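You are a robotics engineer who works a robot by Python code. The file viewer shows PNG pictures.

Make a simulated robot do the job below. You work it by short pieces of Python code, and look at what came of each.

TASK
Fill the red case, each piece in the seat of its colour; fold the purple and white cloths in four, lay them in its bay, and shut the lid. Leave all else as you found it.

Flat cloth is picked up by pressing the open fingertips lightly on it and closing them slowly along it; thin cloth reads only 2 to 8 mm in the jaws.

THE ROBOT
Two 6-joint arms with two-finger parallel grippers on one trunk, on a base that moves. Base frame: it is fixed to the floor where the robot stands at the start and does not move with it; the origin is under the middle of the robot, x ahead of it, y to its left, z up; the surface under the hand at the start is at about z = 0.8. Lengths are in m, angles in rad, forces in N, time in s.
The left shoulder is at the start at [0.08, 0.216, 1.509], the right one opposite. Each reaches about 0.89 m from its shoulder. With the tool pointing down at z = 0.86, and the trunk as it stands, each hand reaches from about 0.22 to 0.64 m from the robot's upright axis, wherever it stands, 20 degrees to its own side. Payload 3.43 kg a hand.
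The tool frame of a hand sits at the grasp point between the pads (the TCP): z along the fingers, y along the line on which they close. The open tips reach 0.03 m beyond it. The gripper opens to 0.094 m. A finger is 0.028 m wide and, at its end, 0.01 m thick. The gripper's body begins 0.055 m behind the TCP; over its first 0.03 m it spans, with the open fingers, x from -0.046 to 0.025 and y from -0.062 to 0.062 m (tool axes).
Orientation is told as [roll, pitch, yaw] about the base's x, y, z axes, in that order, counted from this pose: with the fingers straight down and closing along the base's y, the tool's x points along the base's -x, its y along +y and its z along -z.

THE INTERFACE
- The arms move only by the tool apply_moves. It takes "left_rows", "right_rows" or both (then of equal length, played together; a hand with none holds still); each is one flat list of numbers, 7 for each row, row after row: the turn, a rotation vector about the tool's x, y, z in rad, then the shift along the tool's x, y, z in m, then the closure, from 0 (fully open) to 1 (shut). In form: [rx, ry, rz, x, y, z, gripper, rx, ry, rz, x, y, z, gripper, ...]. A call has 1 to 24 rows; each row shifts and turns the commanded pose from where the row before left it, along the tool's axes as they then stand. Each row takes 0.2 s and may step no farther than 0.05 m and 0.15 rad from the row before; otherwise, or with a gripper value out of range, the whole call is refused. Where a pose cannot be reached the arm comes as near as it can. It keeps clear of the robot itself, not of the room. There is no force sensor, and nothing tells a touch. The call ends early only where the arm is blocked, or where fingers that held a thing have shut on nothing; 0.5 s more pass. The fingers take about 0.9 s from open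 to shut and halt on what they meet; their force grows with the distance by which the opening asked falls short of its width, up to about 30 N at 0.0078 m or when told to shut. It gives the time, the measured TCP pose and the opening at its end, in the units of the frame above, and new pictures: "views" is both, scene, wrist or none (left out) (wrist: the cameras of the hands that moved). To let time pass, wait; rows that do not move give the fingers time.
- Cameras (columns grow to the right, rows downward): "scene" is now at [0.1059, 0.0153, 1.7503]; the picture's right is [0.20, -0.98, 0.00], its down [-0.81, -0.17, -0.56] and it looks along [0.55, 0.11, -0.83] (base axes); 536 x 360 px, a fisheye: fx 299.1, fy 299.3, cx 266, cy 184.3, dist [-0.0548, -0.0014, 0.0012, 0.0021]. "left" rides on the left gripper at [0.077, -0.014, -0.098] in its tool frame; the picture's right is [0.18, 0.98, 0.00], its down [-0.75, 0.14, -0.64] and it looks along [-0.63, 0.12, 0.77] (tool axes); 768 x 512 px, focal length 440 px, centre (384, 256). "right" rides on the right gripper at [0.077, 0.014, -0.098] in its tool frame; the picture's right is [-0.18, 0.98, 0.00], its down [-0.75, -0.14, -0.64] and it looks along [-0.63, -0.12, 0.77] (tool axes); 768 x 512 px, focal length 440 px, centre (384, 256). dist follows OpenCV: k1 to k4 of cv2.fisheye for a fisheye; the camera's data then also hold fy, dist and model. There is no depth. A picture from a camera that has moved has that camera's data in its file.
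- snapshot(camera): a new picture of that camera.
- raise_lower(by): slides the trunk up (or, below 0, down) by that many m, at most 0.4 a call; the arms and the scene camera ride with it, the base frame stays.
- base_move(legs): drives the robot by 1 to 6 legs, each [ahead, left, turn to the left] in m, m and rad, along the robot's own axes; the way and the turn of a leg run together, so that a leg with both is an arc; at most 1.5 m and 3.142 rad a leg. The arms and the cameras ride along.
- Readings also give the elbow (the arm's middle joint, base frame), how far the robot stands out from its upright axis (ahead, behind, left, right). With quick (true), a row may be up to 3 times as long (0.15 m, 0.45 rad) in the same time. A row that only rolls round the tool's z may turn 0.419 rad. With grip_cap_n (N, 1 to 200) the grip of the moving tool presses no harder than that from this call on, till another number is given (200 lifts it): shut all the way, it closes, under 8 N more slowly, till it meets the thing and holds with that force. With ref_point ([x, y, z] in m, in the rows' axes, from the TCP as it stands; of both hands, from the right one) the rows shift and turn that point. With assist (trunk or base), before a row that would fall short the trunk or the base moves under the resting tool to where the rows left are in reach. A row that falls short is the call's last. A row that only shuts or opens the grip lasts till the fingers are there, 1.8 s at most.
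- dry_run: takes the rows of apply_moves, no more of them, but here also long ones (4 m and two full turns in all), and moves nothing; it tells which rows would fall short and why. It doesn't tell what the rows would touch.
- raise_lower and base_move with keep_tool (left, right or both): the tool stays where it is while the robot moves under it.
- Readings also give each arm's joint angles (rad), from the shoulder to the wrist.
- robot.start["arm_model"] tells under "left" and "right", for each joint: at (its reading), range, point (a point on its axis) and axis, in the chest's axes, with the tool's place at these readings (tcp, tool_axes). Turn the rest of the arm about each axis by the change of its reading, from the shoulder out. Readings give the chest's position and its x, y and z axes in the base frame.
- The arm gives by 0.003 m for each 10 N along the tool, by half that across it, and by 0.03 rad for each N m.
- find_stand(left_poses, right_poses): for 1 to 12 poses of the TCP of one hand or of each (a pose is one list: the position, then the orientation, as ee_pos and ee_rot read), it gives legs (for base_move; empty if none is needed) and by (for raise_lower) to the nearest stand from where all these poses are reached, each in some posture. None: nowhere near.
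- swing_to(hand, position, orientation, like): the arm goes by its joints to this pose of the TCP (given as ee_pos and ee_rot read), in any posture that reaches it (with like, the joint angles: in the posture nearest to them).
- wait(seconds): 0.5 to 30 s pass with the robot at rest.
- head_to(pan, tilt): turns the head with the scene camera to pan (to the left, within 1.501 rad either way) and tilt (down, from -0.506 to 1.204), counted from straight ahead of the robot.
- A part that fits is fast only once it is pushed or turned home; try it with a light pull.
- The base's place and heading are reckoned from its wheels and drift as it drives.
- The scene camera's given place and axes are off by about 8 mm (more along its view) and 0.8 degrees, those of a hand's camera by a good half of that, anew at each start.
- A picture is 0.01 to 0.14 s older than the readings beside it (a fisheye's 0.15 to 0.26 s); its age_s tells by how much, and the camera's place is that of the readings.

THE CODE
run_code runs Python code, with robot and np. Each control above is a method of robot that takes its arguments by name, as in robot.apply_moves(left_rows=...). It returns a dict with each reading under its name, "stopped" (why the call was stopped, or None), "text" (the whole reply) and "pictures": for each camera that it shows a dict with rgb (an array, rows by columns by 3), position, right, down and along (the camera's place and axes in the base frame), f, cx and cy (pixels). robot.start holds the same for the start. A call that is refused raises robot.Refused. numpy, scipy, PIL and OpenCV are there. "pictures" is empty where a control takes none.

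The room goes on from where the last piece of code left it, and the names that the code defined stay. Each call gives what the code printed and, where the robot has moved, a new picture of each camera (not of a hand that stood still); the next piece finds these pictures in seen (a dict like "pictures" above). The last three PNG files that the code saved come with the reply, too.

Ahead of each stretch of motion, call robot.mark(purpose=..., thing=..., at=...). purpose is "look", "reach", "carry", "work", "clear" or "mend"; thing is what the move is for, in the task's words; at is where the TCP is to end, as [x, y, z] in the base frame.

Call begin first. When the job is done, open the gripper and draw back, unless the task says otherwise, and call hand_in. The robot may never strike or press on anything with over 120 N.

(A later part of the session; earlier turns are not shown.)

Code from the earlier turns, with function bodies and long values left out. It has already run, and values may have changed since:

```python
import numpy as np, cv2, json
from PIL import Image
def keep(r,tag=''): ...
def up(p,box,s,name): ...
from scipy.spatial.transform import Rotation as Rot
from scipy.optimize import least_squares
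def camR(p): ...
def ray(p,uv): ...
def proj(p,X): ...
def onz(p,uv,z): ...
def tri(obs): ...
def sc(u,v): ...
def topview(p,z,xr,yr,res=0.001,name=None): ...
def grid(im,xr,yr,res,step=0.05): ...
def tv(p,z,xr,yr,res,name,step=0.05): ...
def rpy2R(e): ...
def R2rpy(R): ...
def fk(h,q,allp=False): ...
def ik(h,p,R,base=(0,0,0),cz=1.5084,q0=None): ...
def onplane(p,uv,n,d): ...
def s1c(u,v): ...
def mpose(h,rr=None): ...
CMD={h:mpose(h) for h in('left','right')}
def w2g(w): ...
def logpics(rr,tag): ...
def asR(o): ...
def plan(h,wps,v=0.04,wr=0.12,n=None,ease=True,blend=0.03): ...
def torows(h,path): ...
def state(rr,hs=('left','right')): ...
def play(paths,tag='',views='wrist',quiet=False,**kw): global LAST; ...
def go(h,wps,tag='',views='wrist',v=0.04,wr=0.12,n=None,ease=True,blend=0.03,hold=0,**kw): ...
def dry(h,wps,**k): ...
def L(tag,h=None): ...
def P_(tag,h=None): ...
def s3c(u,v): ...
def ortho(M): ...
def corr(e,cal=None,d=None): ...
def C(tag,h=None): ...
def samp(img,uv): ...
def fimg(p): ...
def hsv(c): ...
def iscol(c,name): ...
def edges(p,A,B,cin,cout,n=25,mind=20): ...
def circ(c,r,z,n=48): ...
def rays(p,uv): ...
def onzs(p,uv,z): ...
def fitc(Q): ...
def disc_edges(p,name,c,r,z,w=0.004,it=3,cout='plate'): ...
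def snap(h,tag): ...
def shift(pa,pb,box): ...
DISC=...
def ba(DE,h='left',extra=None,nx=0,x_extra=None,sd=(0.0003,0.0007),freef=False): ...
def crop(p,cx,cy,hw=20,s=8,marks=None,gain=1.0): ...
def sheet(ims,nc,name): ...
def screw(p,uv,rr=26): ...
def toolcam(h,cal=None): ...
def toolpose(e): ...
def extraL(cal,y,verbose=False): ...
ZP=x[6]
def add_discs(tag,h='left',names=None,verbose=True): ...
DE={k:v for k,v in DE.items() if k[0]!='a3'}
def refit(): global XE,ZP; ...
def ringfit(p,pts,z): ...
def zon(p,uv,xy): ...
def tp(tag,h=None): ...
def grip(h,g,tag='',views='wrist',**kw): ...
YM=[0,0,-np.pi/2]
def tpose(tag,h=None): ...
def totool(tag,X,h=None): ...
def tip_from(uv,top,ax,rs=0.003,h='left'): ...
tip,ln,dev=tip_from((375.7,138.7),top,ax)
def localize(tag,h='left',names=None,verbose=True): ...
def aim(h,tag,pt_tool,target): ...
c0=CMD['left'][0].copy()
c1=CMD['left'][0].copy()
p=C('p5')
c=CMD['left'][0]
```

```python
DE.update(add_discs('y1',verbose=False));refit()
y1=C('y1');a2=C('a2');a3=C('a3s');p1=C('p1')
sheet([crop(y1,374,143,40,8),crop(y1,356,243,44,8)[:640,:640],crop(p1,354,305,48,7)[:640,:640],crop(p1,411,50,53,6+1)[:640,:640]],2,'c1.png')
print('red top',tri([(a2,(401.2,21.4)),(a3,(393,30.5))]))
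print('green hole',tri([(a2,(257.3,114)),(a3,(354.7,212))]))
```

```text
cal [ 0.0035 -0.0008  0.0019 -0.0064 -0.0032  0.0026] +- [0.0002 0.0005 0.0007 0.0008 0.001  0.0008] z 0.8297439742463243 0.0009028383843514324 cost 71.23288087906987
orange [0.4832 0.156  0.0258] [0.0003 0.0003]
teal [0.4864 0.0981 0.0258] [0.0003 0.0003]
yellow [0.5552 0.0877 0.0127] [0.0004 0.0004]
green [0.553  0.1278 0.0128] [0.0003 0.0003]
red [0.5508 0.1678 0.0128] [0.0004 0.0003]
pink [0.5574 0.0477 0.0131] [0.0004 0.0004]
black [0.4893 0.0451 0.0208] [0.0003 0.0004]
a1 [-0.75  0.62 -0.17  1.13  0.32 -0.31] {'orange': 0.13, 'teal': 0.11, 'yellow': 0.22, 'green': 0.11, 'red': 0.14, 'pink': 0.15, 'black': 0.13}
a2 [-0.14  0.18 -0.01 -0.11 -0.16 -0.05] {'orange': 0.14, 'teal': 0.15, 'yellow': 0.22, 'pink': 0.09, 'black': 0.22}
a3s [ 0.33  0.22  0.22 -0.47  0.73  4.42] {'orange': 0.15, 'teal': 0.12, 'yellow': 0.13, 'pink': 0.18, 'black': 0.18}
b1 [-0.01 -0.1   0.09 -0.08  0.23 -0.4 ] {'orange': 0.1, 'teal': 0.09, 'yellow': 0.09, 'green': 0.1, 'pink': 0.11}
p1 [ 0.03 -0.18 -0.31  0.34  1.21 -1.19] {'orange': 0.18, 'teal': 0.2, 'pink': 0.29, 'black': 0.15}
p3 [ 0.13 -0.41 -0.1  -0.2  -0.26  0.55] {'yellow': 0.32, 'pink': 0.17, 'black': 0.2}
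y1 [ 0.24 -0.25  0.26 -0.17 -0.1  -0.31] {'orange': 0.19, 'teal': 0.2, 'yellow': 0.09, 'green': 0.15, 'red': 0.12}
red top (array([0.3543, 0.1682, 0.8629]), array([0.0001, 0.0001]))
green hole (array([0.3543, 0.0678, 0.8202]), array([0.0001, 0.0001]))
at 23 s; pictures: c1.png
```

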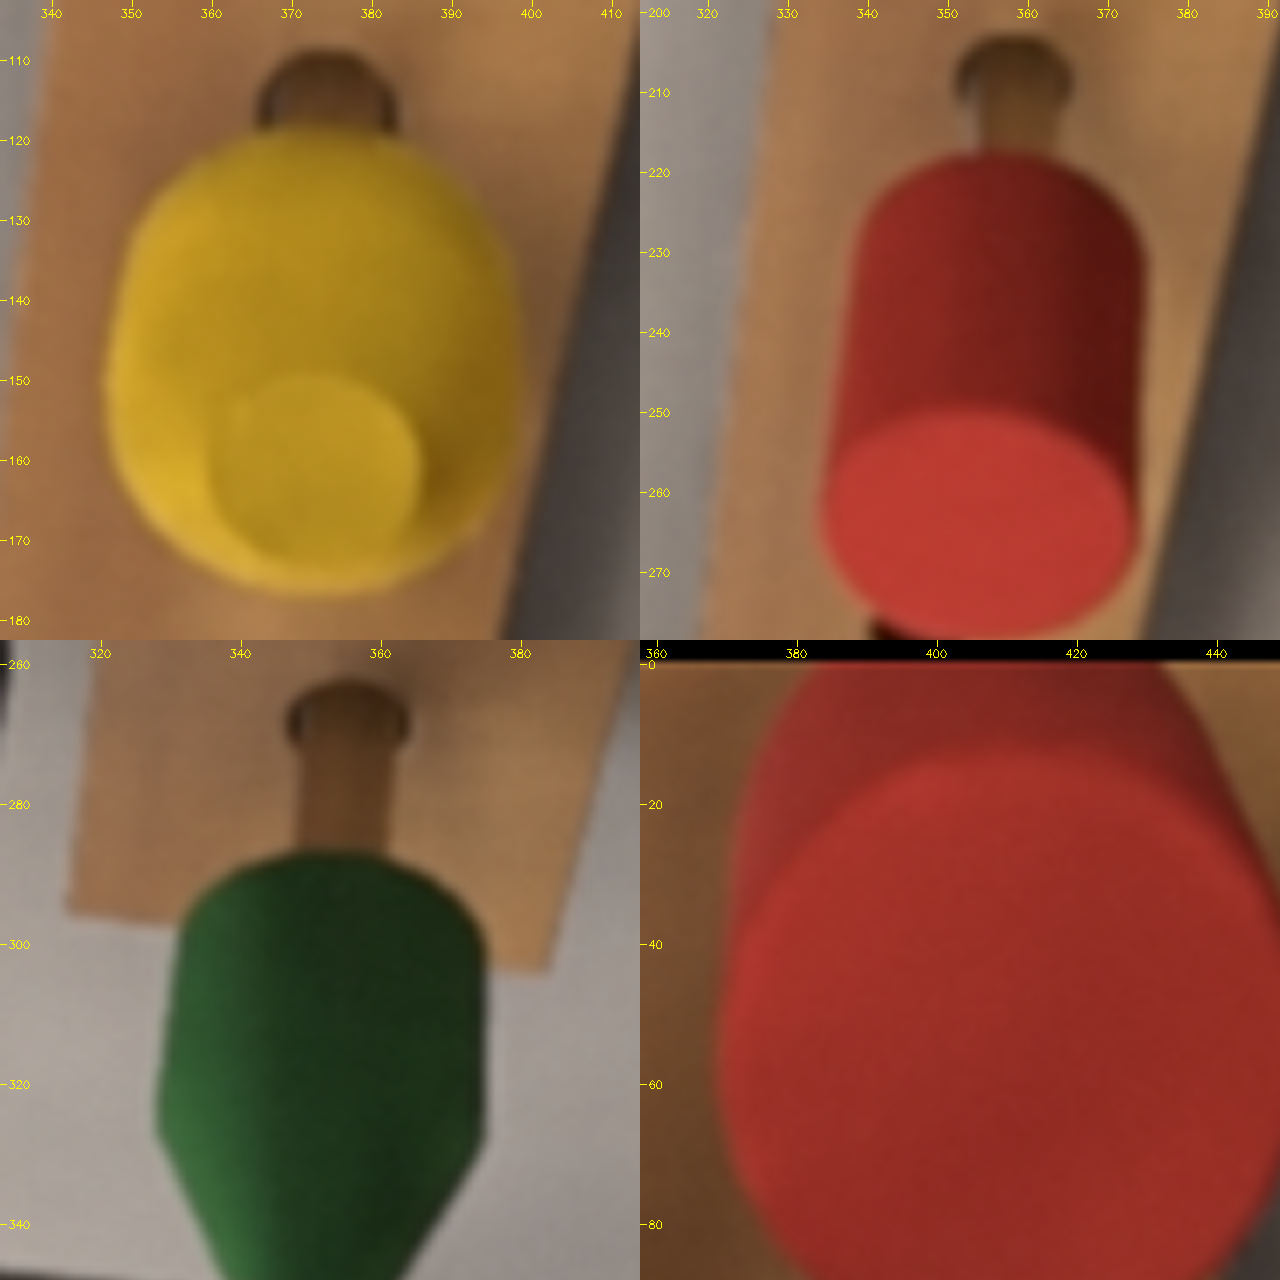

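```python
yh=onz(y1,(374.5,117),0.8203);print('yellow hole',yh,'top',zon(y1,(372.8,161.3),yh[:2]),'band',zon(y1,(373,151),yh[:2]),zon(y1,(373.5,138),yh[:2]))
print('red hole',onz(y1,(358.3,208.5),0.8203),'red bottom',zon(y1,(357,231),(0.3543,0.1682)),'green hole',onz(p1,(355.3,268.3),0.8203),'bottom',zon(p1,(353.5,299.5),(0.3543,0.0678)),'shoulder',zon(p1,(351.5,326),(0.3543,0.0678)))
PIN={'yellow':np.array([yh[0],yh[1]]),'red':np.array([0.3543,0.1682]),'green':np.array([0.3543,0.0678])}
def pick_pin(n,tag,zg=0.868):
    xy=PIN[n];pre=[] if np.linalg.norm(CMD['left'][0][:2]-xy)<0.004 else [([*xy,0.905],YM,w2g(0.04))]
    go('left',pre+[([*xy,zg+0.015],YM,w2g(0.04)),([*xy,zg],YM,w2g(0.04))],tag+'a',v=0.025,blend=0.01)
    localize(tag+'a')
    rr=grip('left',1.0,tag+'b')
    return rr['left_width']
def carry_pin(n,tag):
    xy=PIN[n];s=np.array(DISC[n][:2]);robot.mark(purpose='carry',thing=n+' pin',at=[*s,0.868])
    d=(s-xy)/np.linalg.norm(s-xy)
    go('left',[([*xy,0.915],None),([*(xy+d*0.04),0.945],None),([*(s-d*0.025),0.945],None),([*s,0.925],None),([*s,0.900],None)],tag+'c',v=0.035,blend=0.02)
    localize(tag+'c')
    sheet([crop(P_(tag+t),375,185,75,5,gain=1.3) for t in 'abc'],3,'c1.png')
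    sheet([crop(P_(tag+'c'),376,140,40,10,marks=proj(C(tag+'c'),circ(DISC[n],0.0037,ZP,16)))],1,'c2.png')
w=pick_pin('yellow','y')
if 0.012<w<0.026: carry_pin('yellow','y')
```

```text
yellow hole [0.3539 0.2177 0.8203] top (np.float64(0.8613387779154029), np.float64(6.9207880964957e-05)) band (np.float64(0.8530120664292095), np.float64(2.1151101858518156e-05)) (np.float64(0.8415351743035239), np.float64(4.392019685475708e-05))
red hole [0.3539 0.1676 0.8203] red bottom (np.float64(0.8403900749659329), np.float64(0.00022371922120236542)) green hole [0.3543 0.0674 0.8203] bottom (np.float64(0.8395190239037064), np.float64(0.00019778641987527453)) shoulder (np.float64(0.8533889042875661), np.float64(0.00017439590569839417))
left pos [0.3542 0.2178 0.8678] rot [-0.002, 0.0, -1.569] w 0.0392 | meas-cmd mm [ 0.3  0.1 -0.2] rot [-0.     0.002  0.002] q [0.264, -0.29, 0.0, 1.731, 0.0, -1.443, -1.831]
t 23.9 chest [0.0403, -0.06, 1.5084] stopped None
loc ya {'orange': 39, 'green': 48, 'red': 22} [-0.04 -0.2   0.84  0.75  0.35 -0.25]
left pos [0.3545 0.2178 0.8678] rot [-0.002, 0.0, -1.569] w 0.0187 | meas-cmd mm [ 0.6  0.1 -0.2] rot [-0.     0.002  0.002] q [0.264, -0.29, 0.0, 1.73, 0.0, -1.443, -1.831]
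t 24.7 chest [0.0402, -0.06, 1.5084] stopped None
left pos [0.5554 0.0877 0.8999] rot [-0.002, -0.002, -1.569] w 0.0187 | meas-cmd mm [ 0.2 -0.  -0.1] rot [-0.002  0.002  0.002] q [-0.152, 0.253, 0.0, 1.239, 0.002, -1.492, -1.415]
t 27.4 chest [0.04, -0.0599, 1.5084] stopped None
loc yc {'teal': 42, 'yellow': 41, 'green': 33, 'black': 46} [ 0.47 -0.27  0.6   0.26 -0.22  0.04]
at 27 s; pictures: scene, left, c2.png
```

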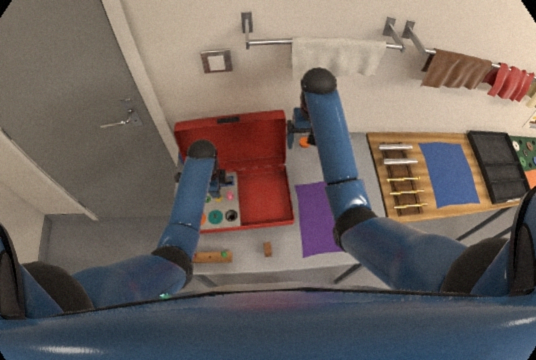

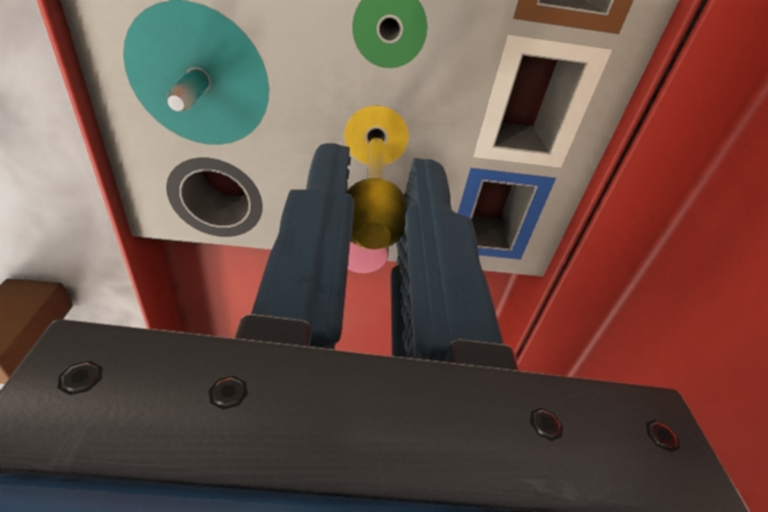

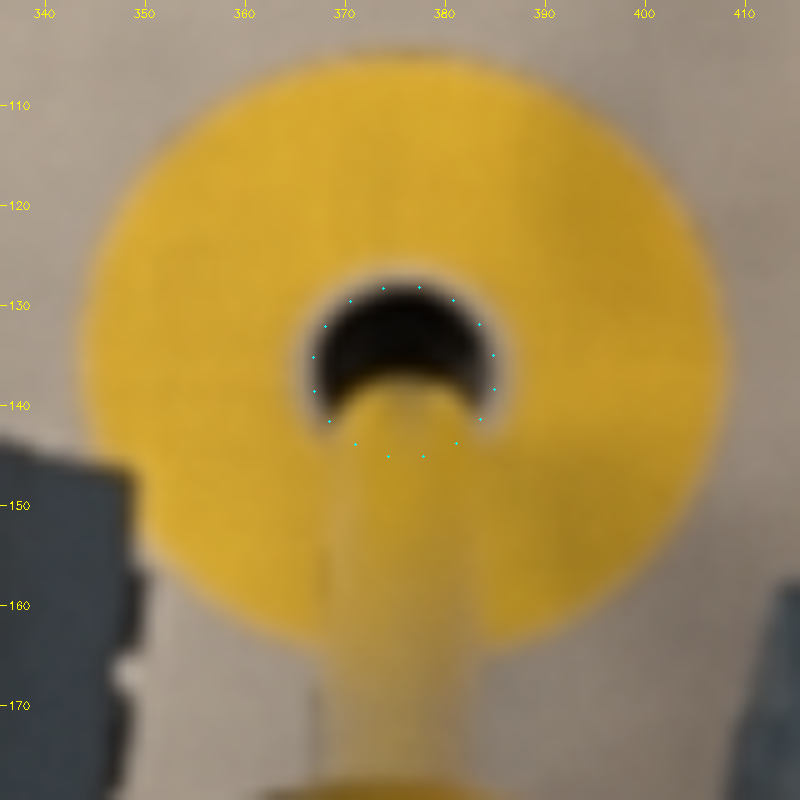

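```python
def insert_pin(n,tag,uv,rs=0.003):
    Pg,Rg=tpose(tag+'a');zt=Pg[2]-0.8052
    tc=toolcam('left');o,d=ray(tc,uv);X=o+d*(zt-o[2])/d[2];e=tc['position'][:2]-X[:2];e/=np.linalg.norm(e);X[:2]-=e*rs
    exp=totool(tag+'a',[*PIN[n],0.8052]);print('tip seen',X,'expected',exp)
    if np.linalg.norm(X-exp)>0.0015: print('check!');return
    t=(2*X+exp)/3
    a=aim('left',tag+'c',t,[*DISC[n][:2],ZP+0.002])
    robot.mark(purpose='work',thing=n+' pin',at=list(map(float,a+[0,0,-0.028])))
    rr=go('left',[(a,None),(a+[0,0,-0.006],None),(a+[0,0,-0.0285],None)],tag+'d',v=0.007,blend=0.002)
    localize(tag+'d');P,R=tpose(tag+'d');print('tip at',P+R@t)
    sheet([crop(P_(tag+t_),375,185,75,5,gain=1.3) for t_ in 'abcd'],4,'c1.png')
    return (P+R@t)[2]
insert_pin('yellow','y',(375.8,137.8),0.0029)
```

```text
tip seen [-0.0004 -0.0001  0.0633] expected [-0.0009  0.0006  0.0633]
point now [0.5554 0.0877 0.837 ] move mm [-0.19  0.05 -5.26]
left pos [0.5558 0.0879 0.8678] rot [-0.003, 0.0, -1.569] w 0.0187 | meas-cmd mm [0.8 0.1 1.6] rot [-0.     0.003  0.002] q [-0.15, 0.284, 0.0, 1.091, 0.002, -1.379, -1.417]
t 28.9 chest [0.0398, -0.0601, 1.5085] stopped None
loc yd {'teal': 48, 'green': 44, 'black': 29} [-0.06 -0.49 -0.06  0.4  -0.25 -0.84]
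tip at [0.555  0.0879 0.8044]
at 29 s; pictures: scene, left
```

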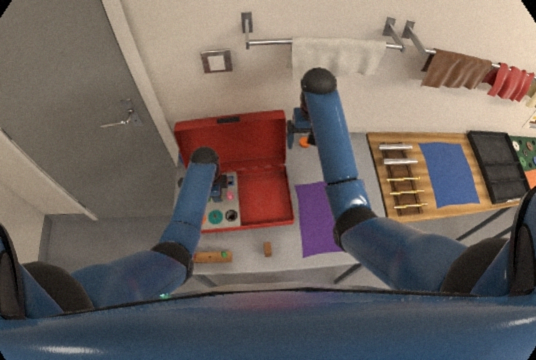

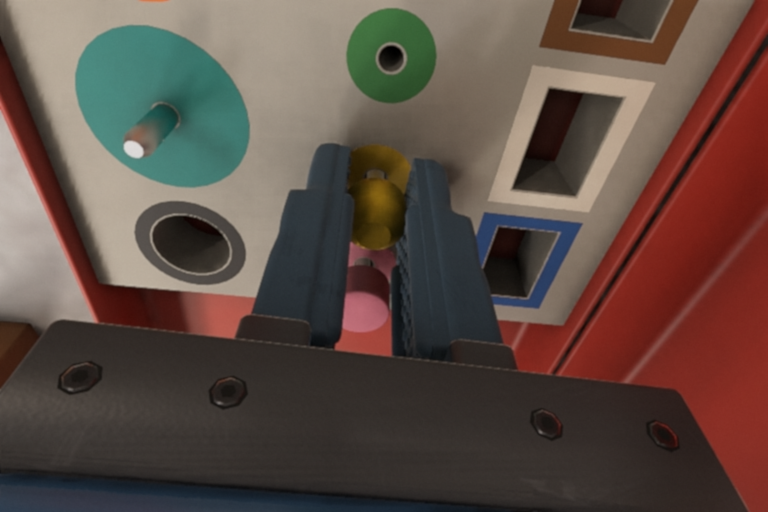

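```python
def release_to(n_old,n_new):
    c=CMD['left'][0].copy()
    robot.mark(purpose='clear',thing=n_old+' pin',at=[float(c[0]),float(c[1]),0.92])
    grip('left',w2g(0.04),views='none',quiet=True)
    xy=PIN[n_new];d=(xy-c[:2])/np.linalg.norm(xy-c[:2])
    robot.mark(purpose='reach',thing=n_new+' pin',at=[*map(float,xy),0.868])
    return [([c[0],c[1],0.91],None),([*(c[:2]+d*0.04),0.928],None),([*(xy-d*0.03),0.928],None),([*xy,0.91],None)]
def pick_pin2(n,tag,pre,zg=0.868):
    xy=PIN[n]
    go('left',pre+[([*xy,0.89],YM),([*xy,zg],YM)],tag+'a',v=0.035,blend=0.018)
    localize(tag+'a')
    return grip('left',1.0,tag+'b')['left_width']
w=pick_pin2('green','g',release_to('yellow','green'))
if 0.012<w<0.026: carry_pin('green','g')
```

```text
left pos [0.3544 0.0677 0.8676] rot [-0.003, 0.0, -1.569] w 0.0396 | meas-cmd mm [ 0.1 -0.1 -0.4] rot [-0.     0.003  0.002] q [-0.356, -0.269, 0.0, 1.714, 0.002, -1.449, -1.211]
t 32.3 chest [0.0403, -0.0601, 1.5084] stopped None
loc ga {'teal': 22, 'black': 48} [-0.09 -0.04 -0.57  0.62  1.17 -1.02]
left pos [0.3544 0.0677 0.8674] rot [-0.003, 0.0, -1.569] w 0.0166 | meas-cmd mm [ 0.1 -0.1 -0.6] rot [-0.     0.003  0.002] q [-0.354, -0.267, 0.0, 1.712, 0.002, -1.447, -1.211]
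t 33.0 chest [0.0401, -0.06, 1.5084] stopped None
left pos [0.553  0.1281 0.8994] rot [-0.003, 0.0, -1.569] w 0.0166 | meas-cmd mm [ 0.   0.3 -0.6] rot [-0.     0.003  0.002] q [-0.061, 0.234, 0.0, 1.265, 0.0, -1.501, -1.506]
t 35.4 chest [0.0401, -0.0601, 1.5084] stopped None
loc gc {'orange': 28, 'teal': 48, 'green': 38, 'red': 34, 'black': 41} [ 0.14 -0.34  0.3  -0.02 -0.38 -0.34]
at 35 s; pictures: scene, left, c2.png
```

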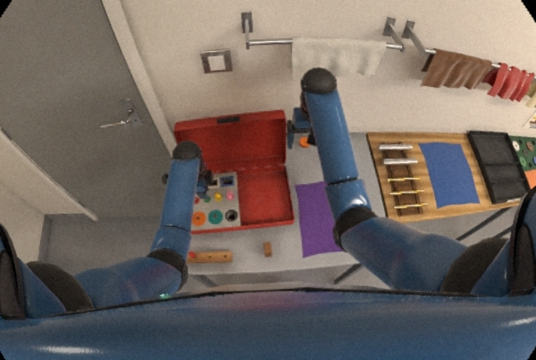

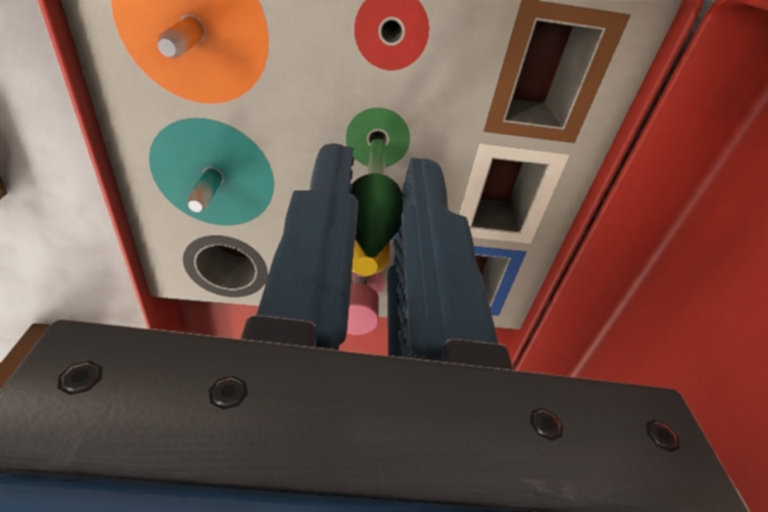

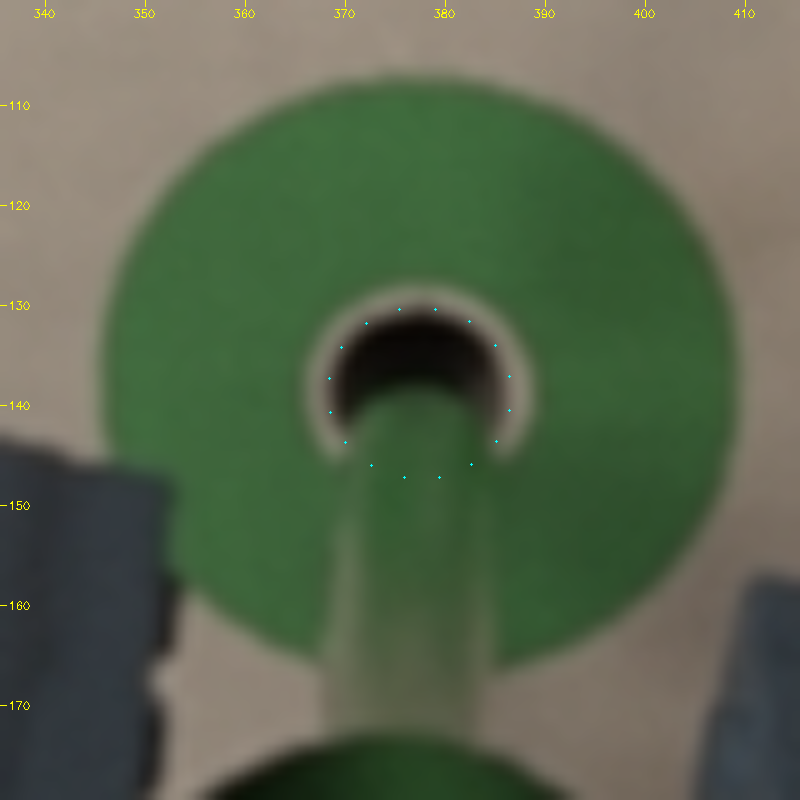

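```python
z=insert_pin('green','g',(377.2,138.4),0.003)
if z is not None and z<0.807:
    w=pick_pin2('red','r',release_to('green','red'))
    if 0.012<w<0.026: carry_pin('red','r')
```

```text
tip seen [0.0001 0.0004 0.0617] expected [-0.0008  0.0007  0.0617]
point now [0.5528 0.1284 0.8378] move mm [ 0.12 -0.69 -6.01]
left pos [0.5539 0.1272 0.8674] rot [-0.003, 0.0, -1.569] w 0.0166 | meas-cmd mm [0.8 0.1 1.9] rot [-0.     0.003  0.002] q [-0.063, 0.265, 0.0, 1.115, 0.0, -1.384, -1.504]
t 37.2 chest [0.0391, -0.0603, 1.5085] stopped None
loc gd {'orange': 32, 'teal': 45, 'red': 42, 'black': 28} [ 0.05 -0.17  0.02 -0.24 -1.67 -0.04]
tip at [0.5536 0.1277 0.8056]
left pos [0.3552 0.1682 0.8678] rot [0.0, 0.0, -1.569] w 0.0396 | meas-cmd mm [ 0.9  0.  -0.2] rot [0.    0.    0.002] q [0.058, -0.309, 0.0, 1.747, 0.0, -1.436, -1.623]
t 40.6 chest [0.0407, -0.06, 1.5084] stopped None
loc ra {'orange': 43, 'teal': 36, 'yellow': 43} [-0.36 -0.22  0.18 -0.3   1.85 -0.25]
left pos [0.355  0.1682 0.8679] rot [0.0, 0.0, -1.569] w 0.0169 | meas-cmd mm [ 0.7  0.  -0.1] rot [0.    0.    0.002] q [0.058, -0.309, 0.0, 1.747, 0.0, -1.438, -1.623]
t 41.5 chest [0.0401, -0.06, 1.5084] stopped None
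left pos [0.5509 0.1677 0.8999] rot [0.0, 0.0, -1.569] w 0.0169 | meas-cmd mm [ 0.1 -0.1 -0.1] rot [0.    0.    0.002] q [0.031, 0.222, 0.0, 1.281, 0.0, -1.503, -1.597]
t 44.0 chest [0.0401, -0.06, 1.5084] stopped None
loc rc {'orange': 48, 'teal': 38, 'red': 40, 'black': 23} [ 0.4  -0.29  0.12  0.72 -0.3   0.14]
at 44 s; pictures: scene, left, c2.png
```

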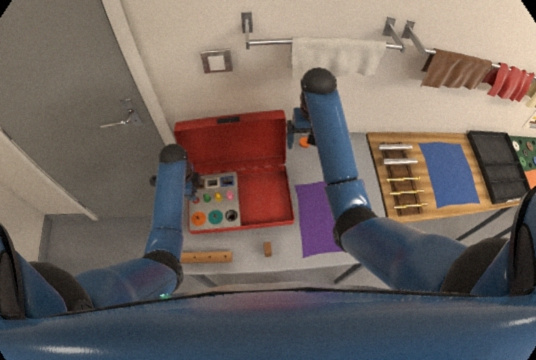

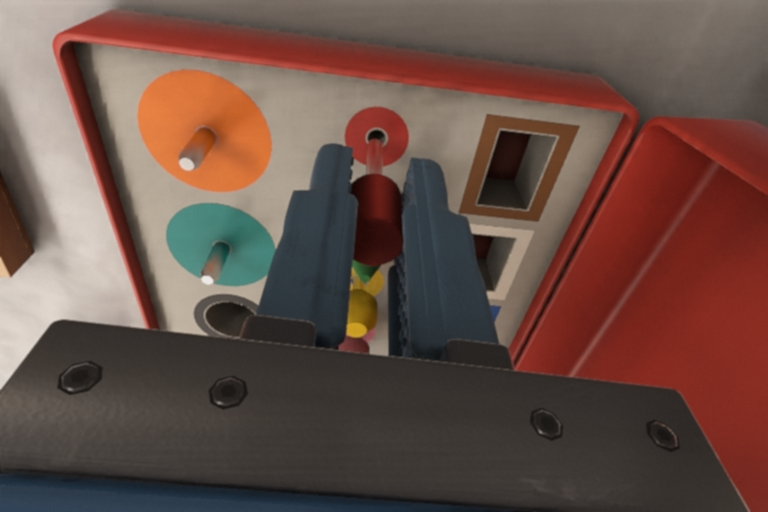

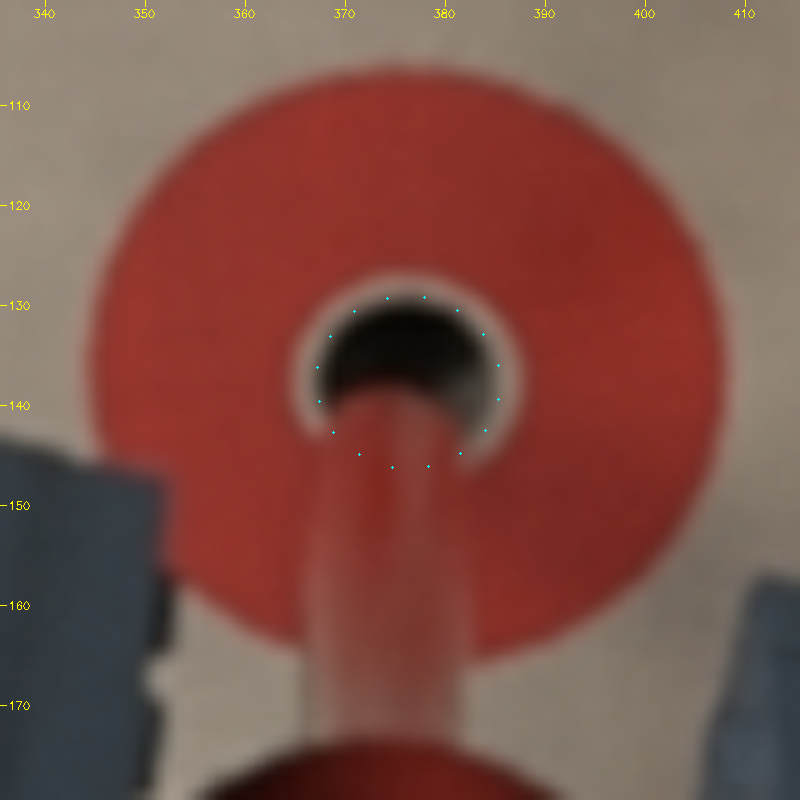

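```python
z=insert_pin('red','r',(374.2,138.5),0.003)
def line_edges(p,A,B,nrm,cin,cout,w=0.002,n=16,trim=0.12):
    t=np.linspace(trim,1-trim,n)[:,None];X=np.array(A)*(1-t)+np.array(B)*t;nrm=np.array(nrm)
    return edges(p,proj(p,X-nrm*w),proj(p,X+nrm*w),cin,cout,mind=12)[0]
def rectpts(c,hx,hy,yaw,z):
    R=Rot.from_euler('z',yaw).as_matrix();return np.array([[*c,z]])+np.array([[hx,hy,0],[-hx,hy,0],[-hx,-hy,0],[hx,-hy,0]])@R.T
def rect_edges(p,c,hx,hy,yaw,z,cin,cout,w=0.002):
    Q=rectpts(c,hx,hy,yaw,z);out=[]
    for i in range(4):
        A,B=Q[i],Q[(i+1)%4];nr=(A+B)/2-np.array([*c,z]);nr/=np.linalg.norm(nr);out.append(line_edges(p,A,B,nr,cin,cout,w))
    return out
def rect_fit(obs,z,x0):
    def f(x):
        r=[];R=Rot.from_euler('z',x[4]).as_matrix()[:2,:2]
        for p,E in obs:
            for i,uv in enumerate(E):
                if len(uv):
                    q=(onzs(p,uv,z)[:,:2]-x[:2])@R;r.append([q[:,1]-x[3],q[:,0]+x[2],q[:,1]+x[3],q[:,0]-x[2]][i])
        return np.concatenate(r)/0.0002
    s=least_squares(f,x0,x_scale=0.001,loss='soft_l1');return s.x,np.sqrt((s.fun**2).mean())*0.2
SEAT={}
for n,c in(('brown',(0.6115,0.163)),('white',(0.6143,0.111)),('blue',(0.617,0.0588))):
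    x0=np.array([*c,0.019,0.0235,0.055])
    for it in range(2):
        obs=[(C(t),rect_edges(C(t),x0[:2],x0[2],x0[3],x0[4],ZP,n,'any',0.002)) for t in('p3','p4','p5','yc','yd','gc','gd','rc','rd')]
        x0,e=rect_fit(obs,ZP,x0)
    SEAT[n]=x0;print(n,x0,e,sum(len(u) for p,E in obs for u in E))
im=topview(C('gc'),ZP,(0.57,0.67),(0.07,0.2),0.000125);Image.fromarray(grid(im,(0.57,0.67),(0.07,0.2),0.000125,0.01)).save('t0.png')
sheet([crop(P_(t),u,v,70,5,gain=1.3) for t,u,v in(('a2',130,240),('p3',50,250),('a3s',350,330),('ga',350,300))],2,'c2.png')
```

```text
tip seen [-0.0006 -0.0008  0.0627] expected [-0.0007  0.0003  0.0627]
point now [0.5503 0.1678 0.8371] move mm [ 0.53 -0.03 -5.4 ]
left pos [0.5519 0.1677 0.8679] rot [-0.002, 0.002, -1.569] w 0.0169 | meas-cmd mm [ 0.6 -0.   1.8] rot [0.002 0.002 0.002] q [0.031, 0.255, 0.0, 1.133, 0.0, -1.389, -1.597]
t 45.7 chest [0.0393, -0.0603, 1.5085] stopped None
loc rd {'orange': 46, 'teal': 34} [ 0.04 -0.55 -0.18  0.7  -0.44  0.09]
tip at [0.5508 0.1676 0.8049]
brown [0.6112 0.163  0.019  0.0235 0.0553] 0.12662900265577878 286
white [0.6141 0.1109 0.0191 0.0235 0.0533] 0.1570079472317275 394
blue [0.617  0.0591 0.0189 0.0234 0.0546] 0.159024965243054 348
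at 46 s; pictures: scene, left, t0.png, c2.png
```

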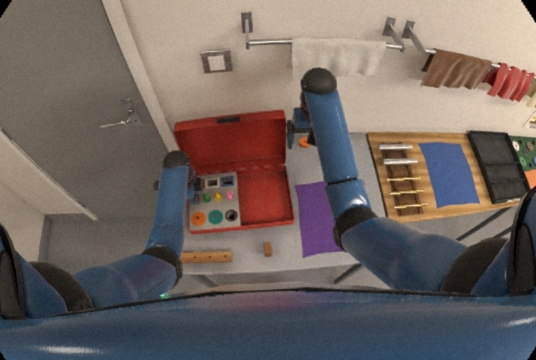

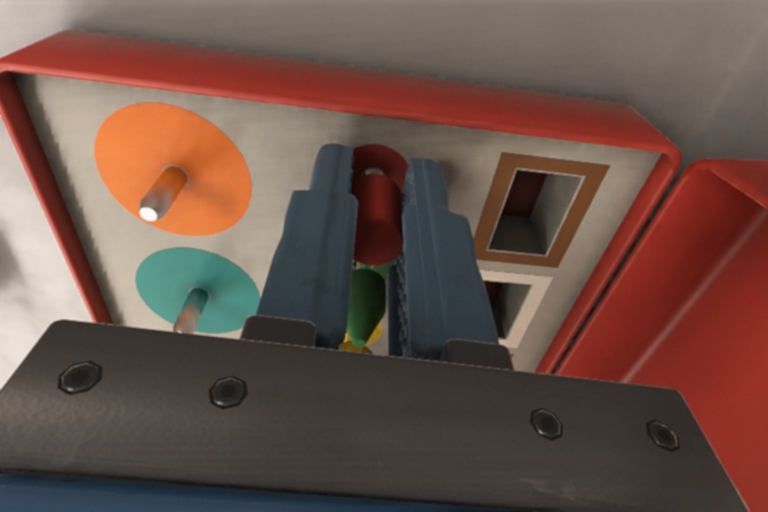

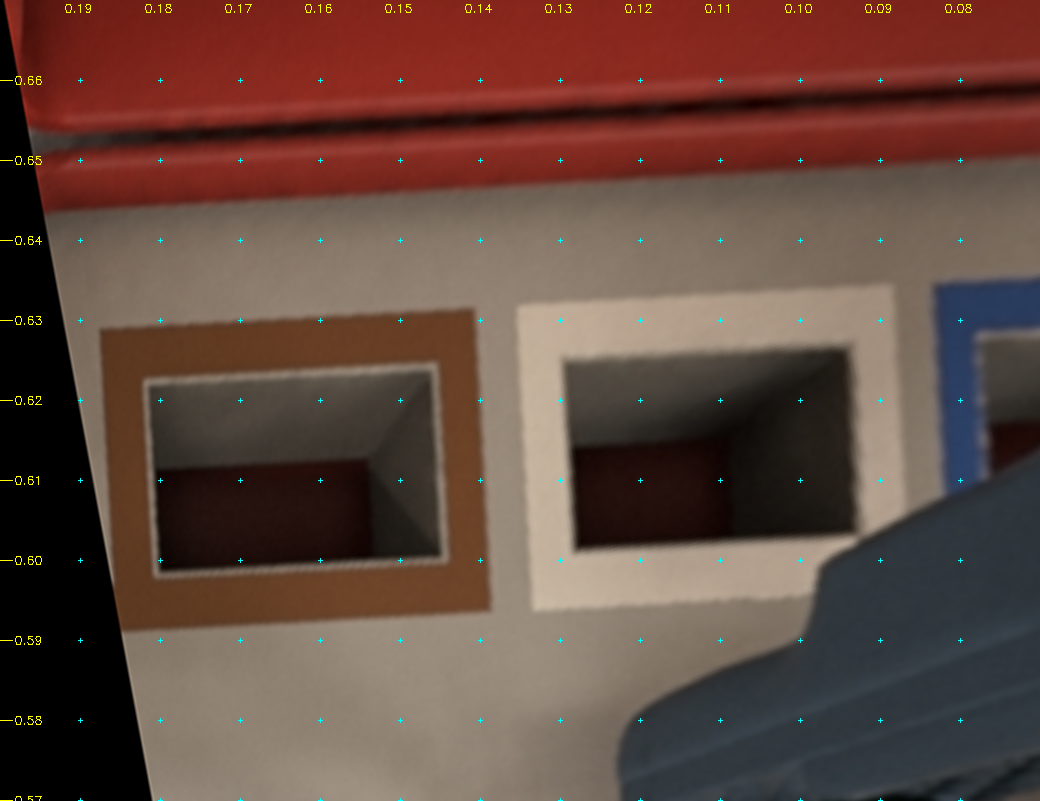

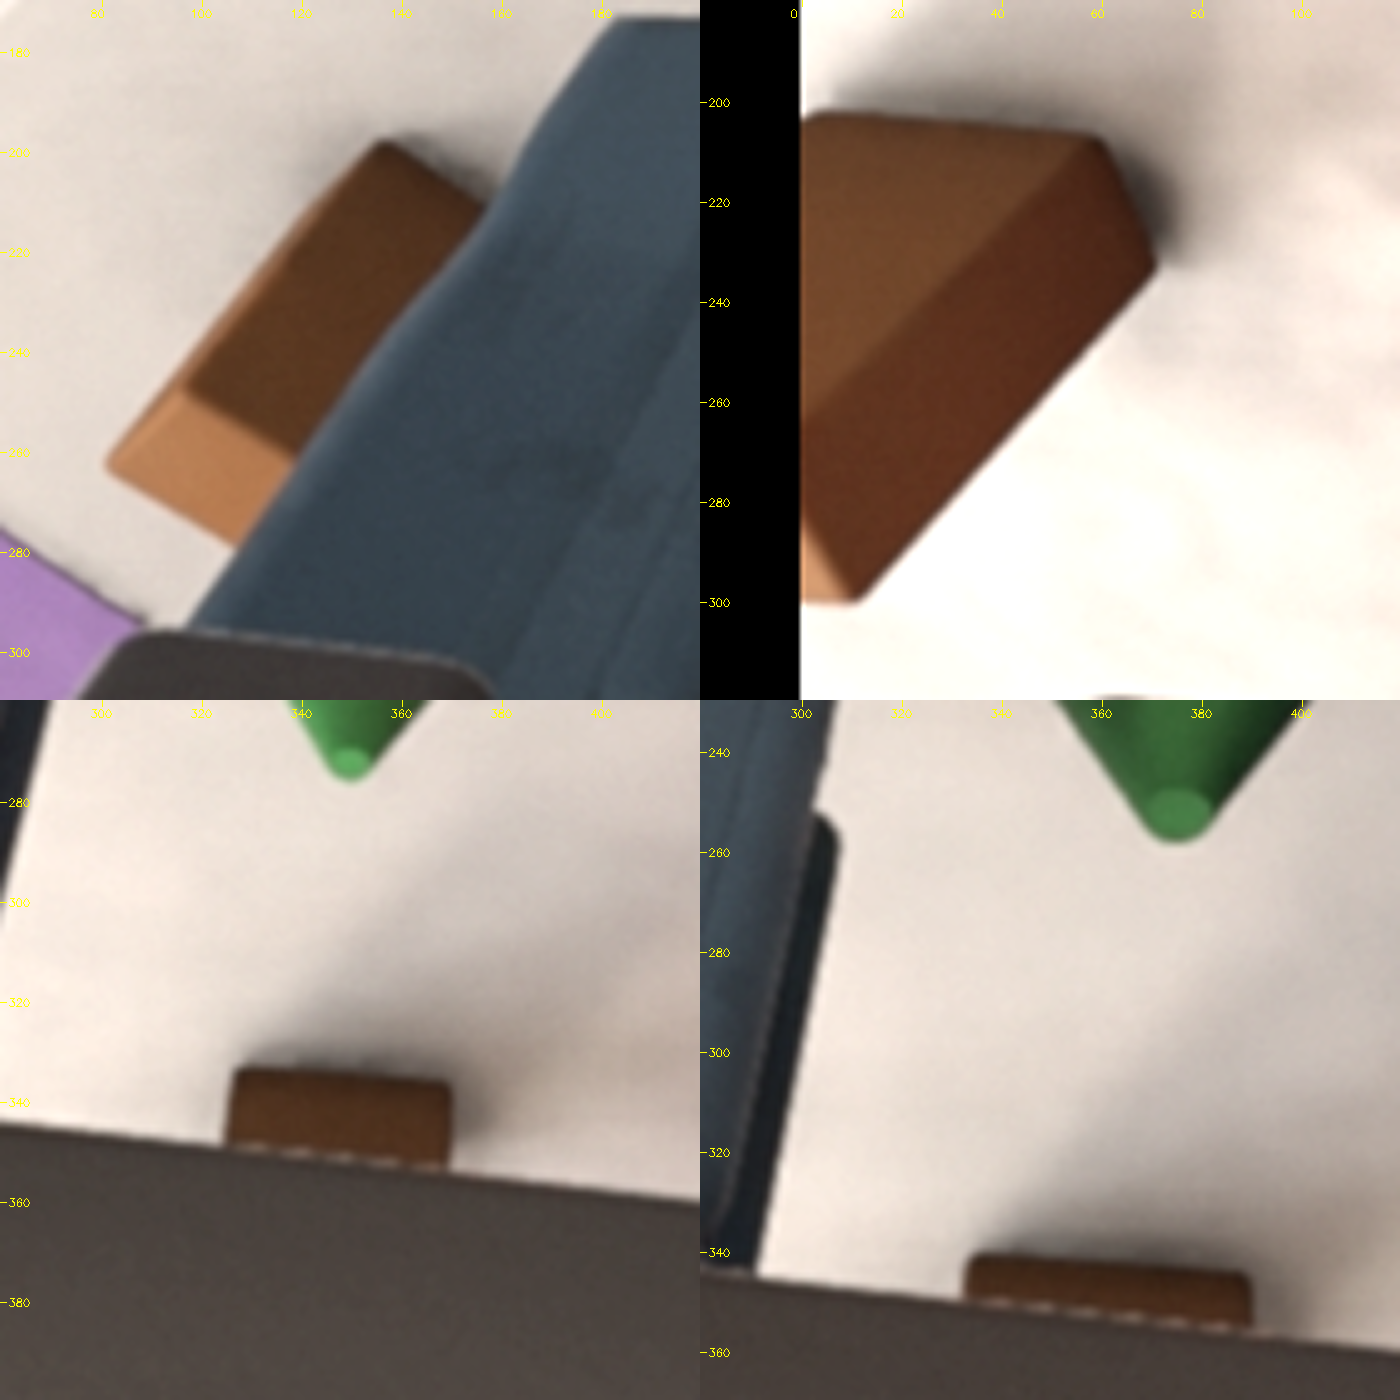

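```python
YAWC=0.0545
ex=np.array([np.cos(YAWC),np.sin(YAWC),0]);ey=np.array([-np.sin(YAWC),np.cos(YAWC),0])
c_fl=tri([(C('a1'),(453,101)),(C('a2'),(517,124)),(C('rc'),(55,42))]);print('front-left rim',c_fl)
c_bl=tri([(C('a1'),(403,322)),(C('a2'),(636,318)),(C('rc'),(637,113))]);print('back-left rim',c_bl)
dl=c_bl[0]@ey
for t,uv in(('a2',(640,325)),('a2',(700,420)),('a2',(756,510)),('rc',(652,120)),('rc',(767,190)),('b1',(259,240)),('b1',(236,336))):
    print(t,uv,[onplane(C(t,'left'),uv,ey,dl+k) for k in(-0.004,0)])
a2=C('a2');p3=C('p3')
print('brown bottom',onz(a2,(136.5,197.5),0.8),onz(p3,(59,206.5),0.8),onz(p3,(71,233),0.8),onz(C('a3s'),(326.5,333),0.8),onz(C('a3s'),(370,336),0.8))
b=onz(a2,(136.5,197.5),0.8);print(zon(a2,(97,247),b[:2]),zon(p3,(11,300.3),onz(p3,(71,233),0.8)[:2]))
up(seen['scene'],(150,90,330,280),6,'s1.png')
```

```text
front-left rim (array([0.4399, 0.1879, 0.8393]), array([0.0011, 0.0021, 0.0016]))
back-left rim (array([0.6423, 0.199 , 0.8375]), array([0.0017, 0.0008, 0.001 ]))
a2 (640, 325) [array([0.7762, 0.2023, 0.7534]), array([0.613 , 0.1974, 0.8652])]
a2 (700, 420) [array([0.9844, 0.2136, 0.774 ]), array([0.7479, 0.2047, 0.8786])]
a2 (756, 510) [array([1.188 , 0.2248, 0.8247]), array([0.8797, 0.2119, 0.9114])]
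rc (652, 120) [array([0.6539, 0.1956, 0.8326]), array([0.6457, 0.1992, 0.8443])]
rc (767, 190) [array([0.6673, 0.1963, 0.8806]), array([0.6582, 0.1999, 0.8889])]
b1 (259, 240) [array([0.6581, 0.1958, 0.8247]), array([0.6453, 0.1992, 0.8399])]
b1 (236, 336) [array([0.6836, 0.1972, 0.916 ]), array([0.6696, 0.2005, 0.9268])]
brown bottom [ 0.3507 -0.0589  0.8   ] [ 0.3821 -0.0561  0.8   ] [ 0.3838 -0.076   0.8   ] [ 0.3503 -0.0587  0.8   ] [ 0.3831 -0.0561  0.8   ]
(np.float64(0.8571282650252716), np.float64(0.0003008428018788906)) (np.float64(0.8586154711813223), np.float64(0.00018402068771156227))
at 46 s; pictures: s1.png
```

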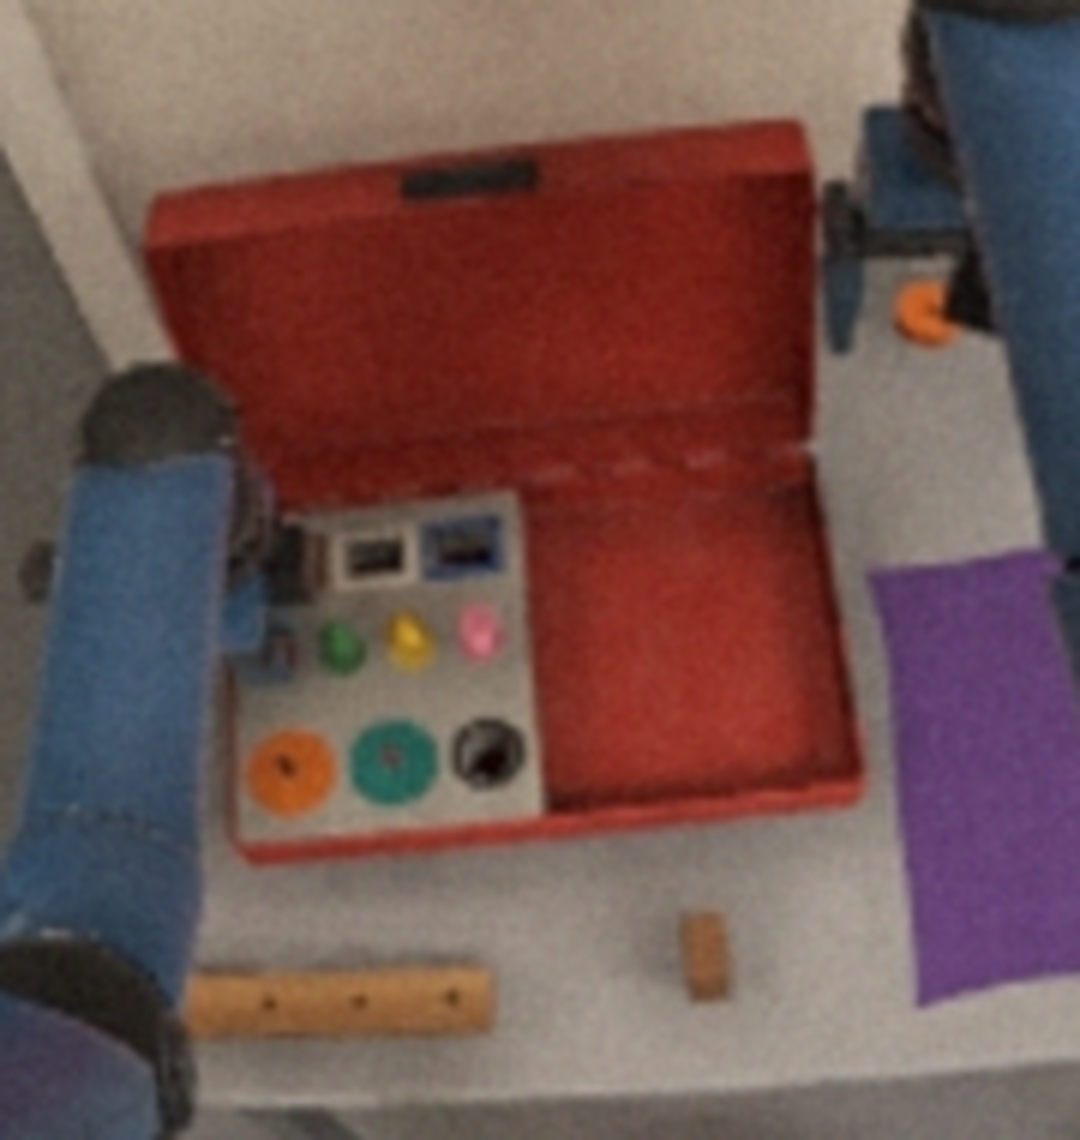

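```python
c=CMD['left'][0].copy()
robot.mark(purpose='clear',thing='red pin',at=[float(c[0]),float(c[1]),0.92])
grip('left',w2g(0.04),views='none',quiet=True)
robot.mark(purpose='reach',thing='brown block',at=[0.3675,-0.0675,0.866])
rr=go('left',[([c[0],c[1],0.915],None),([0.53,0.14,0.94],[0,0,-1.4]),([0.39,-0.04,0.94],[0,0,-0.1],w2g(0.05)),([0.3675,-0.0675,0.915],[0,0,0.08])],'n1',v=0.04,wr=0.135,blend=0.02)
localize('n1')
sheet([crop(P_('n1'),375,150,70,8,gain=1.3)],1,'c1.png')
```

```text
left pos [ 0.3673 -0.0679  0.9144] rot [0.005, 0.0, 0.079] w 0.0497 | meas-cmd mm [-0.2 -0.4 -0.6] rot [ 0.005  0.    -0.001] q [-0.735, -0.061, 0.0, 1.67, -0.003, -1.613, 0.817]
t 50.0 chest [0.0402, -0.0602, 1.5084] stopped None
loc n1 {'orange': 44, 'teal': 20} [ 0.03  0.69  0.33 -0.01  0.29  0.36]
at 50 s; pictures: scene, left, c1.png
```

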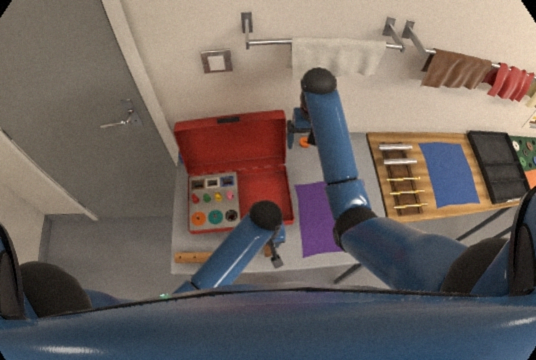

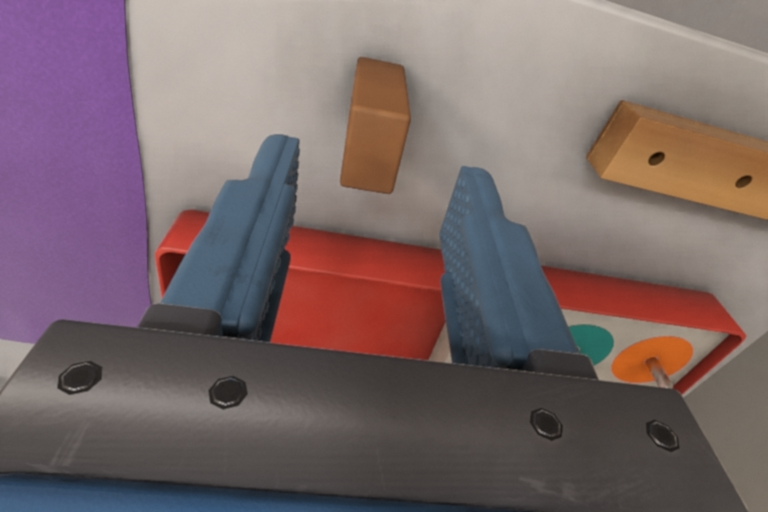

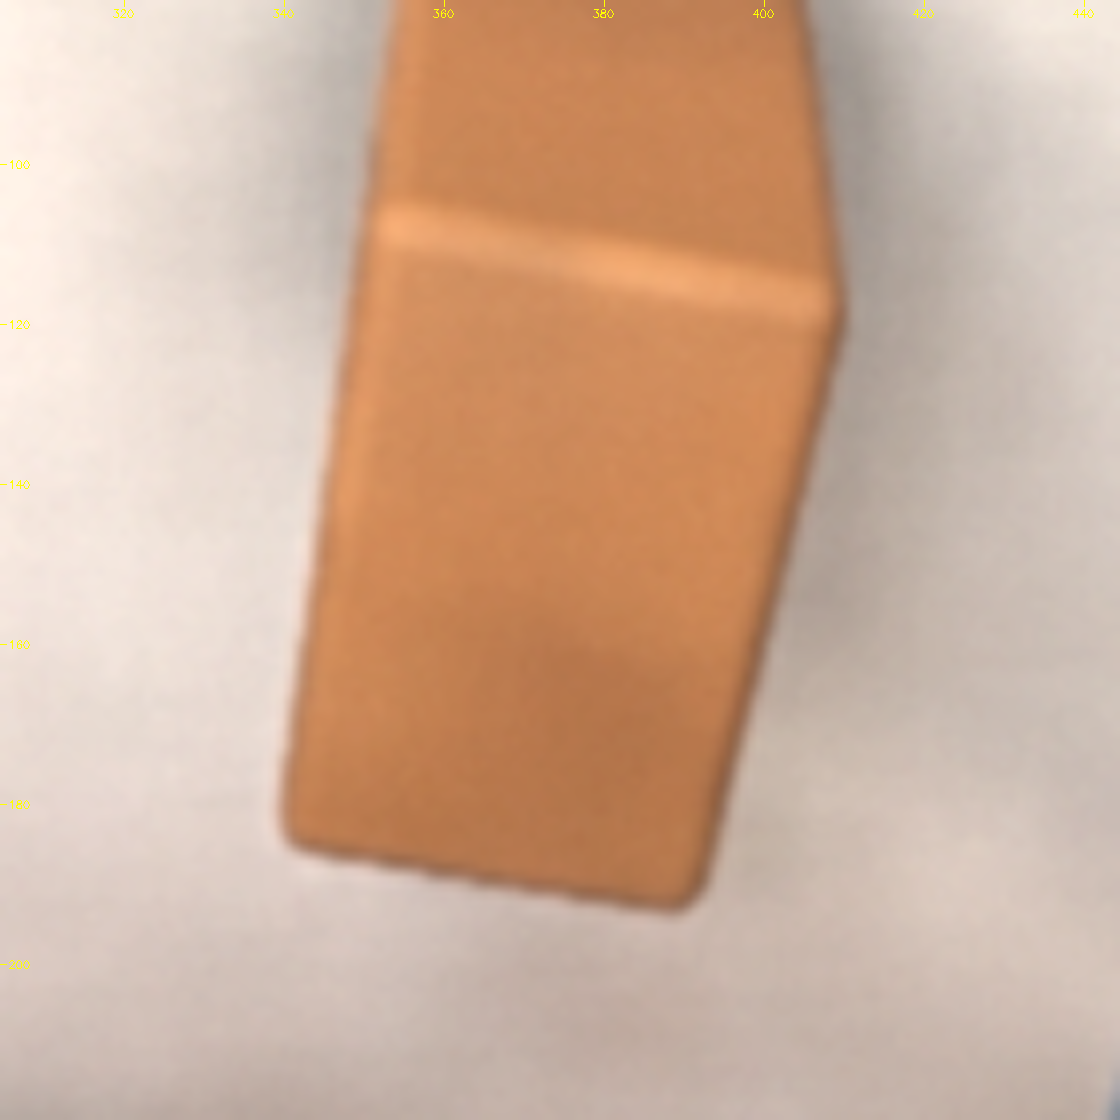

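```python
from scipy.spatial import ConvexHull
_k=np.arange(60)+.5;_ph=np.arccos(1-2*_k/60);_th=np.pi*(1+5**.5)*_k
SPH=np.c_[np.cos(_th)*np.sin(_ph),np.sin(_th)*np.sin(_ph),np.cos(_ph)]
def boxcloud(lx,ly,h,r=0.0013):
    Cn=np.array([[sx*(lx/2-r),sy*(ly/2-r),z] for sx in(-1,1) for sy in(-1,1) for z in(r,h-r)])
    return (Cn[:,None]+r*SPH[None]).reshape(-1,3)
def hull2(p,X):
    uv=proj(p,X);H=ConvexHull(uv);return uv[H.vertices],H.equations
def sdist(eq,uv): return (uv@eq[:,:2].T+eq[:,2]).max(1)
def sil_edges(p,X,cin,cout,w=4,step=3,mask=None):
    V,eq=hull2(p,X);V=np.vstack([V,V[:1]]);s=np.r_[0,np.cumsum(np.linalg.norm(np.diff(V,axis=0),axis=1))]
    t=np.arange(0,s[-1],step);Q=np.c_[np.interp(t,s,V[:,0]),np.interp(t,s,V[:,1])]
    N=eq[(Q@eq[:,:2].T+eq[:,2]).argmax(1),:2]
    if mask is not None: k=mask(Q);Q=Q[k];N=N[k]
    return edges(p,Q-N*w,Q+N*w,cin,cout,mind=15)[0]
_iscol=iscol
def iscol(c,name):
    if callable(name): return name(*hsv(c).T)
    if name=='table':
        h,s,v=hsv(c).T;return (s<0.3)&(v>0.25)&((h<70)|(h>310)|(s<0.08))
    return _iscol(c,name)
def fit_sil(cams,cloudf,x0,cin,cout,prior=None,ws=(6,4,3),masks=None,name=None,hw=80,s=4):
    x=np.array(x0,float)
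    for w in ws:
        X=cloudf(x);E=[sil_edges(p,X,cin,cout,w,mask=None if masks is None else masks[i]) for i,p in enumerate(cams)]
        def f(y):
            X=cloudf(y);r=[sdist(hull2(p,X)[1],e)/0.7 for p,e in zip(cams,E) if len(e)]
            if prior: r.append(prior(y))
            return np.concatenate(r)
        sol=least_squares(f,x,x_scale=0.001,loss='soft_l1',diff_step=None);x=sol.x
    sg=np.sqrt(np.diag(np.linalg.pinv(sol.jac.T@sol.jac)))
    X=cloudf(x);print('fit',x,'+-',sg,[(len(e),round(float(np.sqrt((sdist(hull2(p,X)[1],e)**2).mean())),2) if len(e) else 0) for p,e in zip(cams,E)])
    if name:
        ims=[]
        for p,e in zip(cams,E):
            V=hull2(p,X)[0];c=(V.min(0)+V.max(0))/2;im=crop(p,c[0],c[1],hw,s,marks=e if len(e) else None,gain=1.2)
            cv2.polylines(im,[np.round((V-[int(c[0])-hw,int(c[1])-hw]+.5)*s).astype(np.int32)],True,(255,0,255),1);ims.append(im)
        sheet(ims,min(3,len(ims)),name)
    return x
def Rz(a): return Rot.from_euler('z',a).as_matrix()
def boxW(x): return boxcloud(x[3],x[4],x[5])@Rz(x[2]).T+[x[0],x[1],x[6]]
isbrown=lambda h,s,v:(h>5)&(h<40)&(s>0.35)
XB=fit_sil([C(t) for t in('n1','a2','p3','a3s','ga','yc')],boxW,[0.3675,-0.0672,0.08,0.034,0.022,0.058,0.8],isbrown,'table',prior=lambda y:np.array([(y[6]-0.8)/0.001]),name='c1.png',hw=80,s=3)
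```

```text
fit [ 0.3672 -0.067   0.0615  0.0334  0.0218  0.0597  0.7997] +- [0.     0.     0.003  0.0001 0.0001 0.0002 0.0001] [(121, 0.24), (48, 0.32), (58, 0.35), (26, 0.36), (26, 0.23), (32, 0.53)]
at 50 s; pictures: c1.png
```

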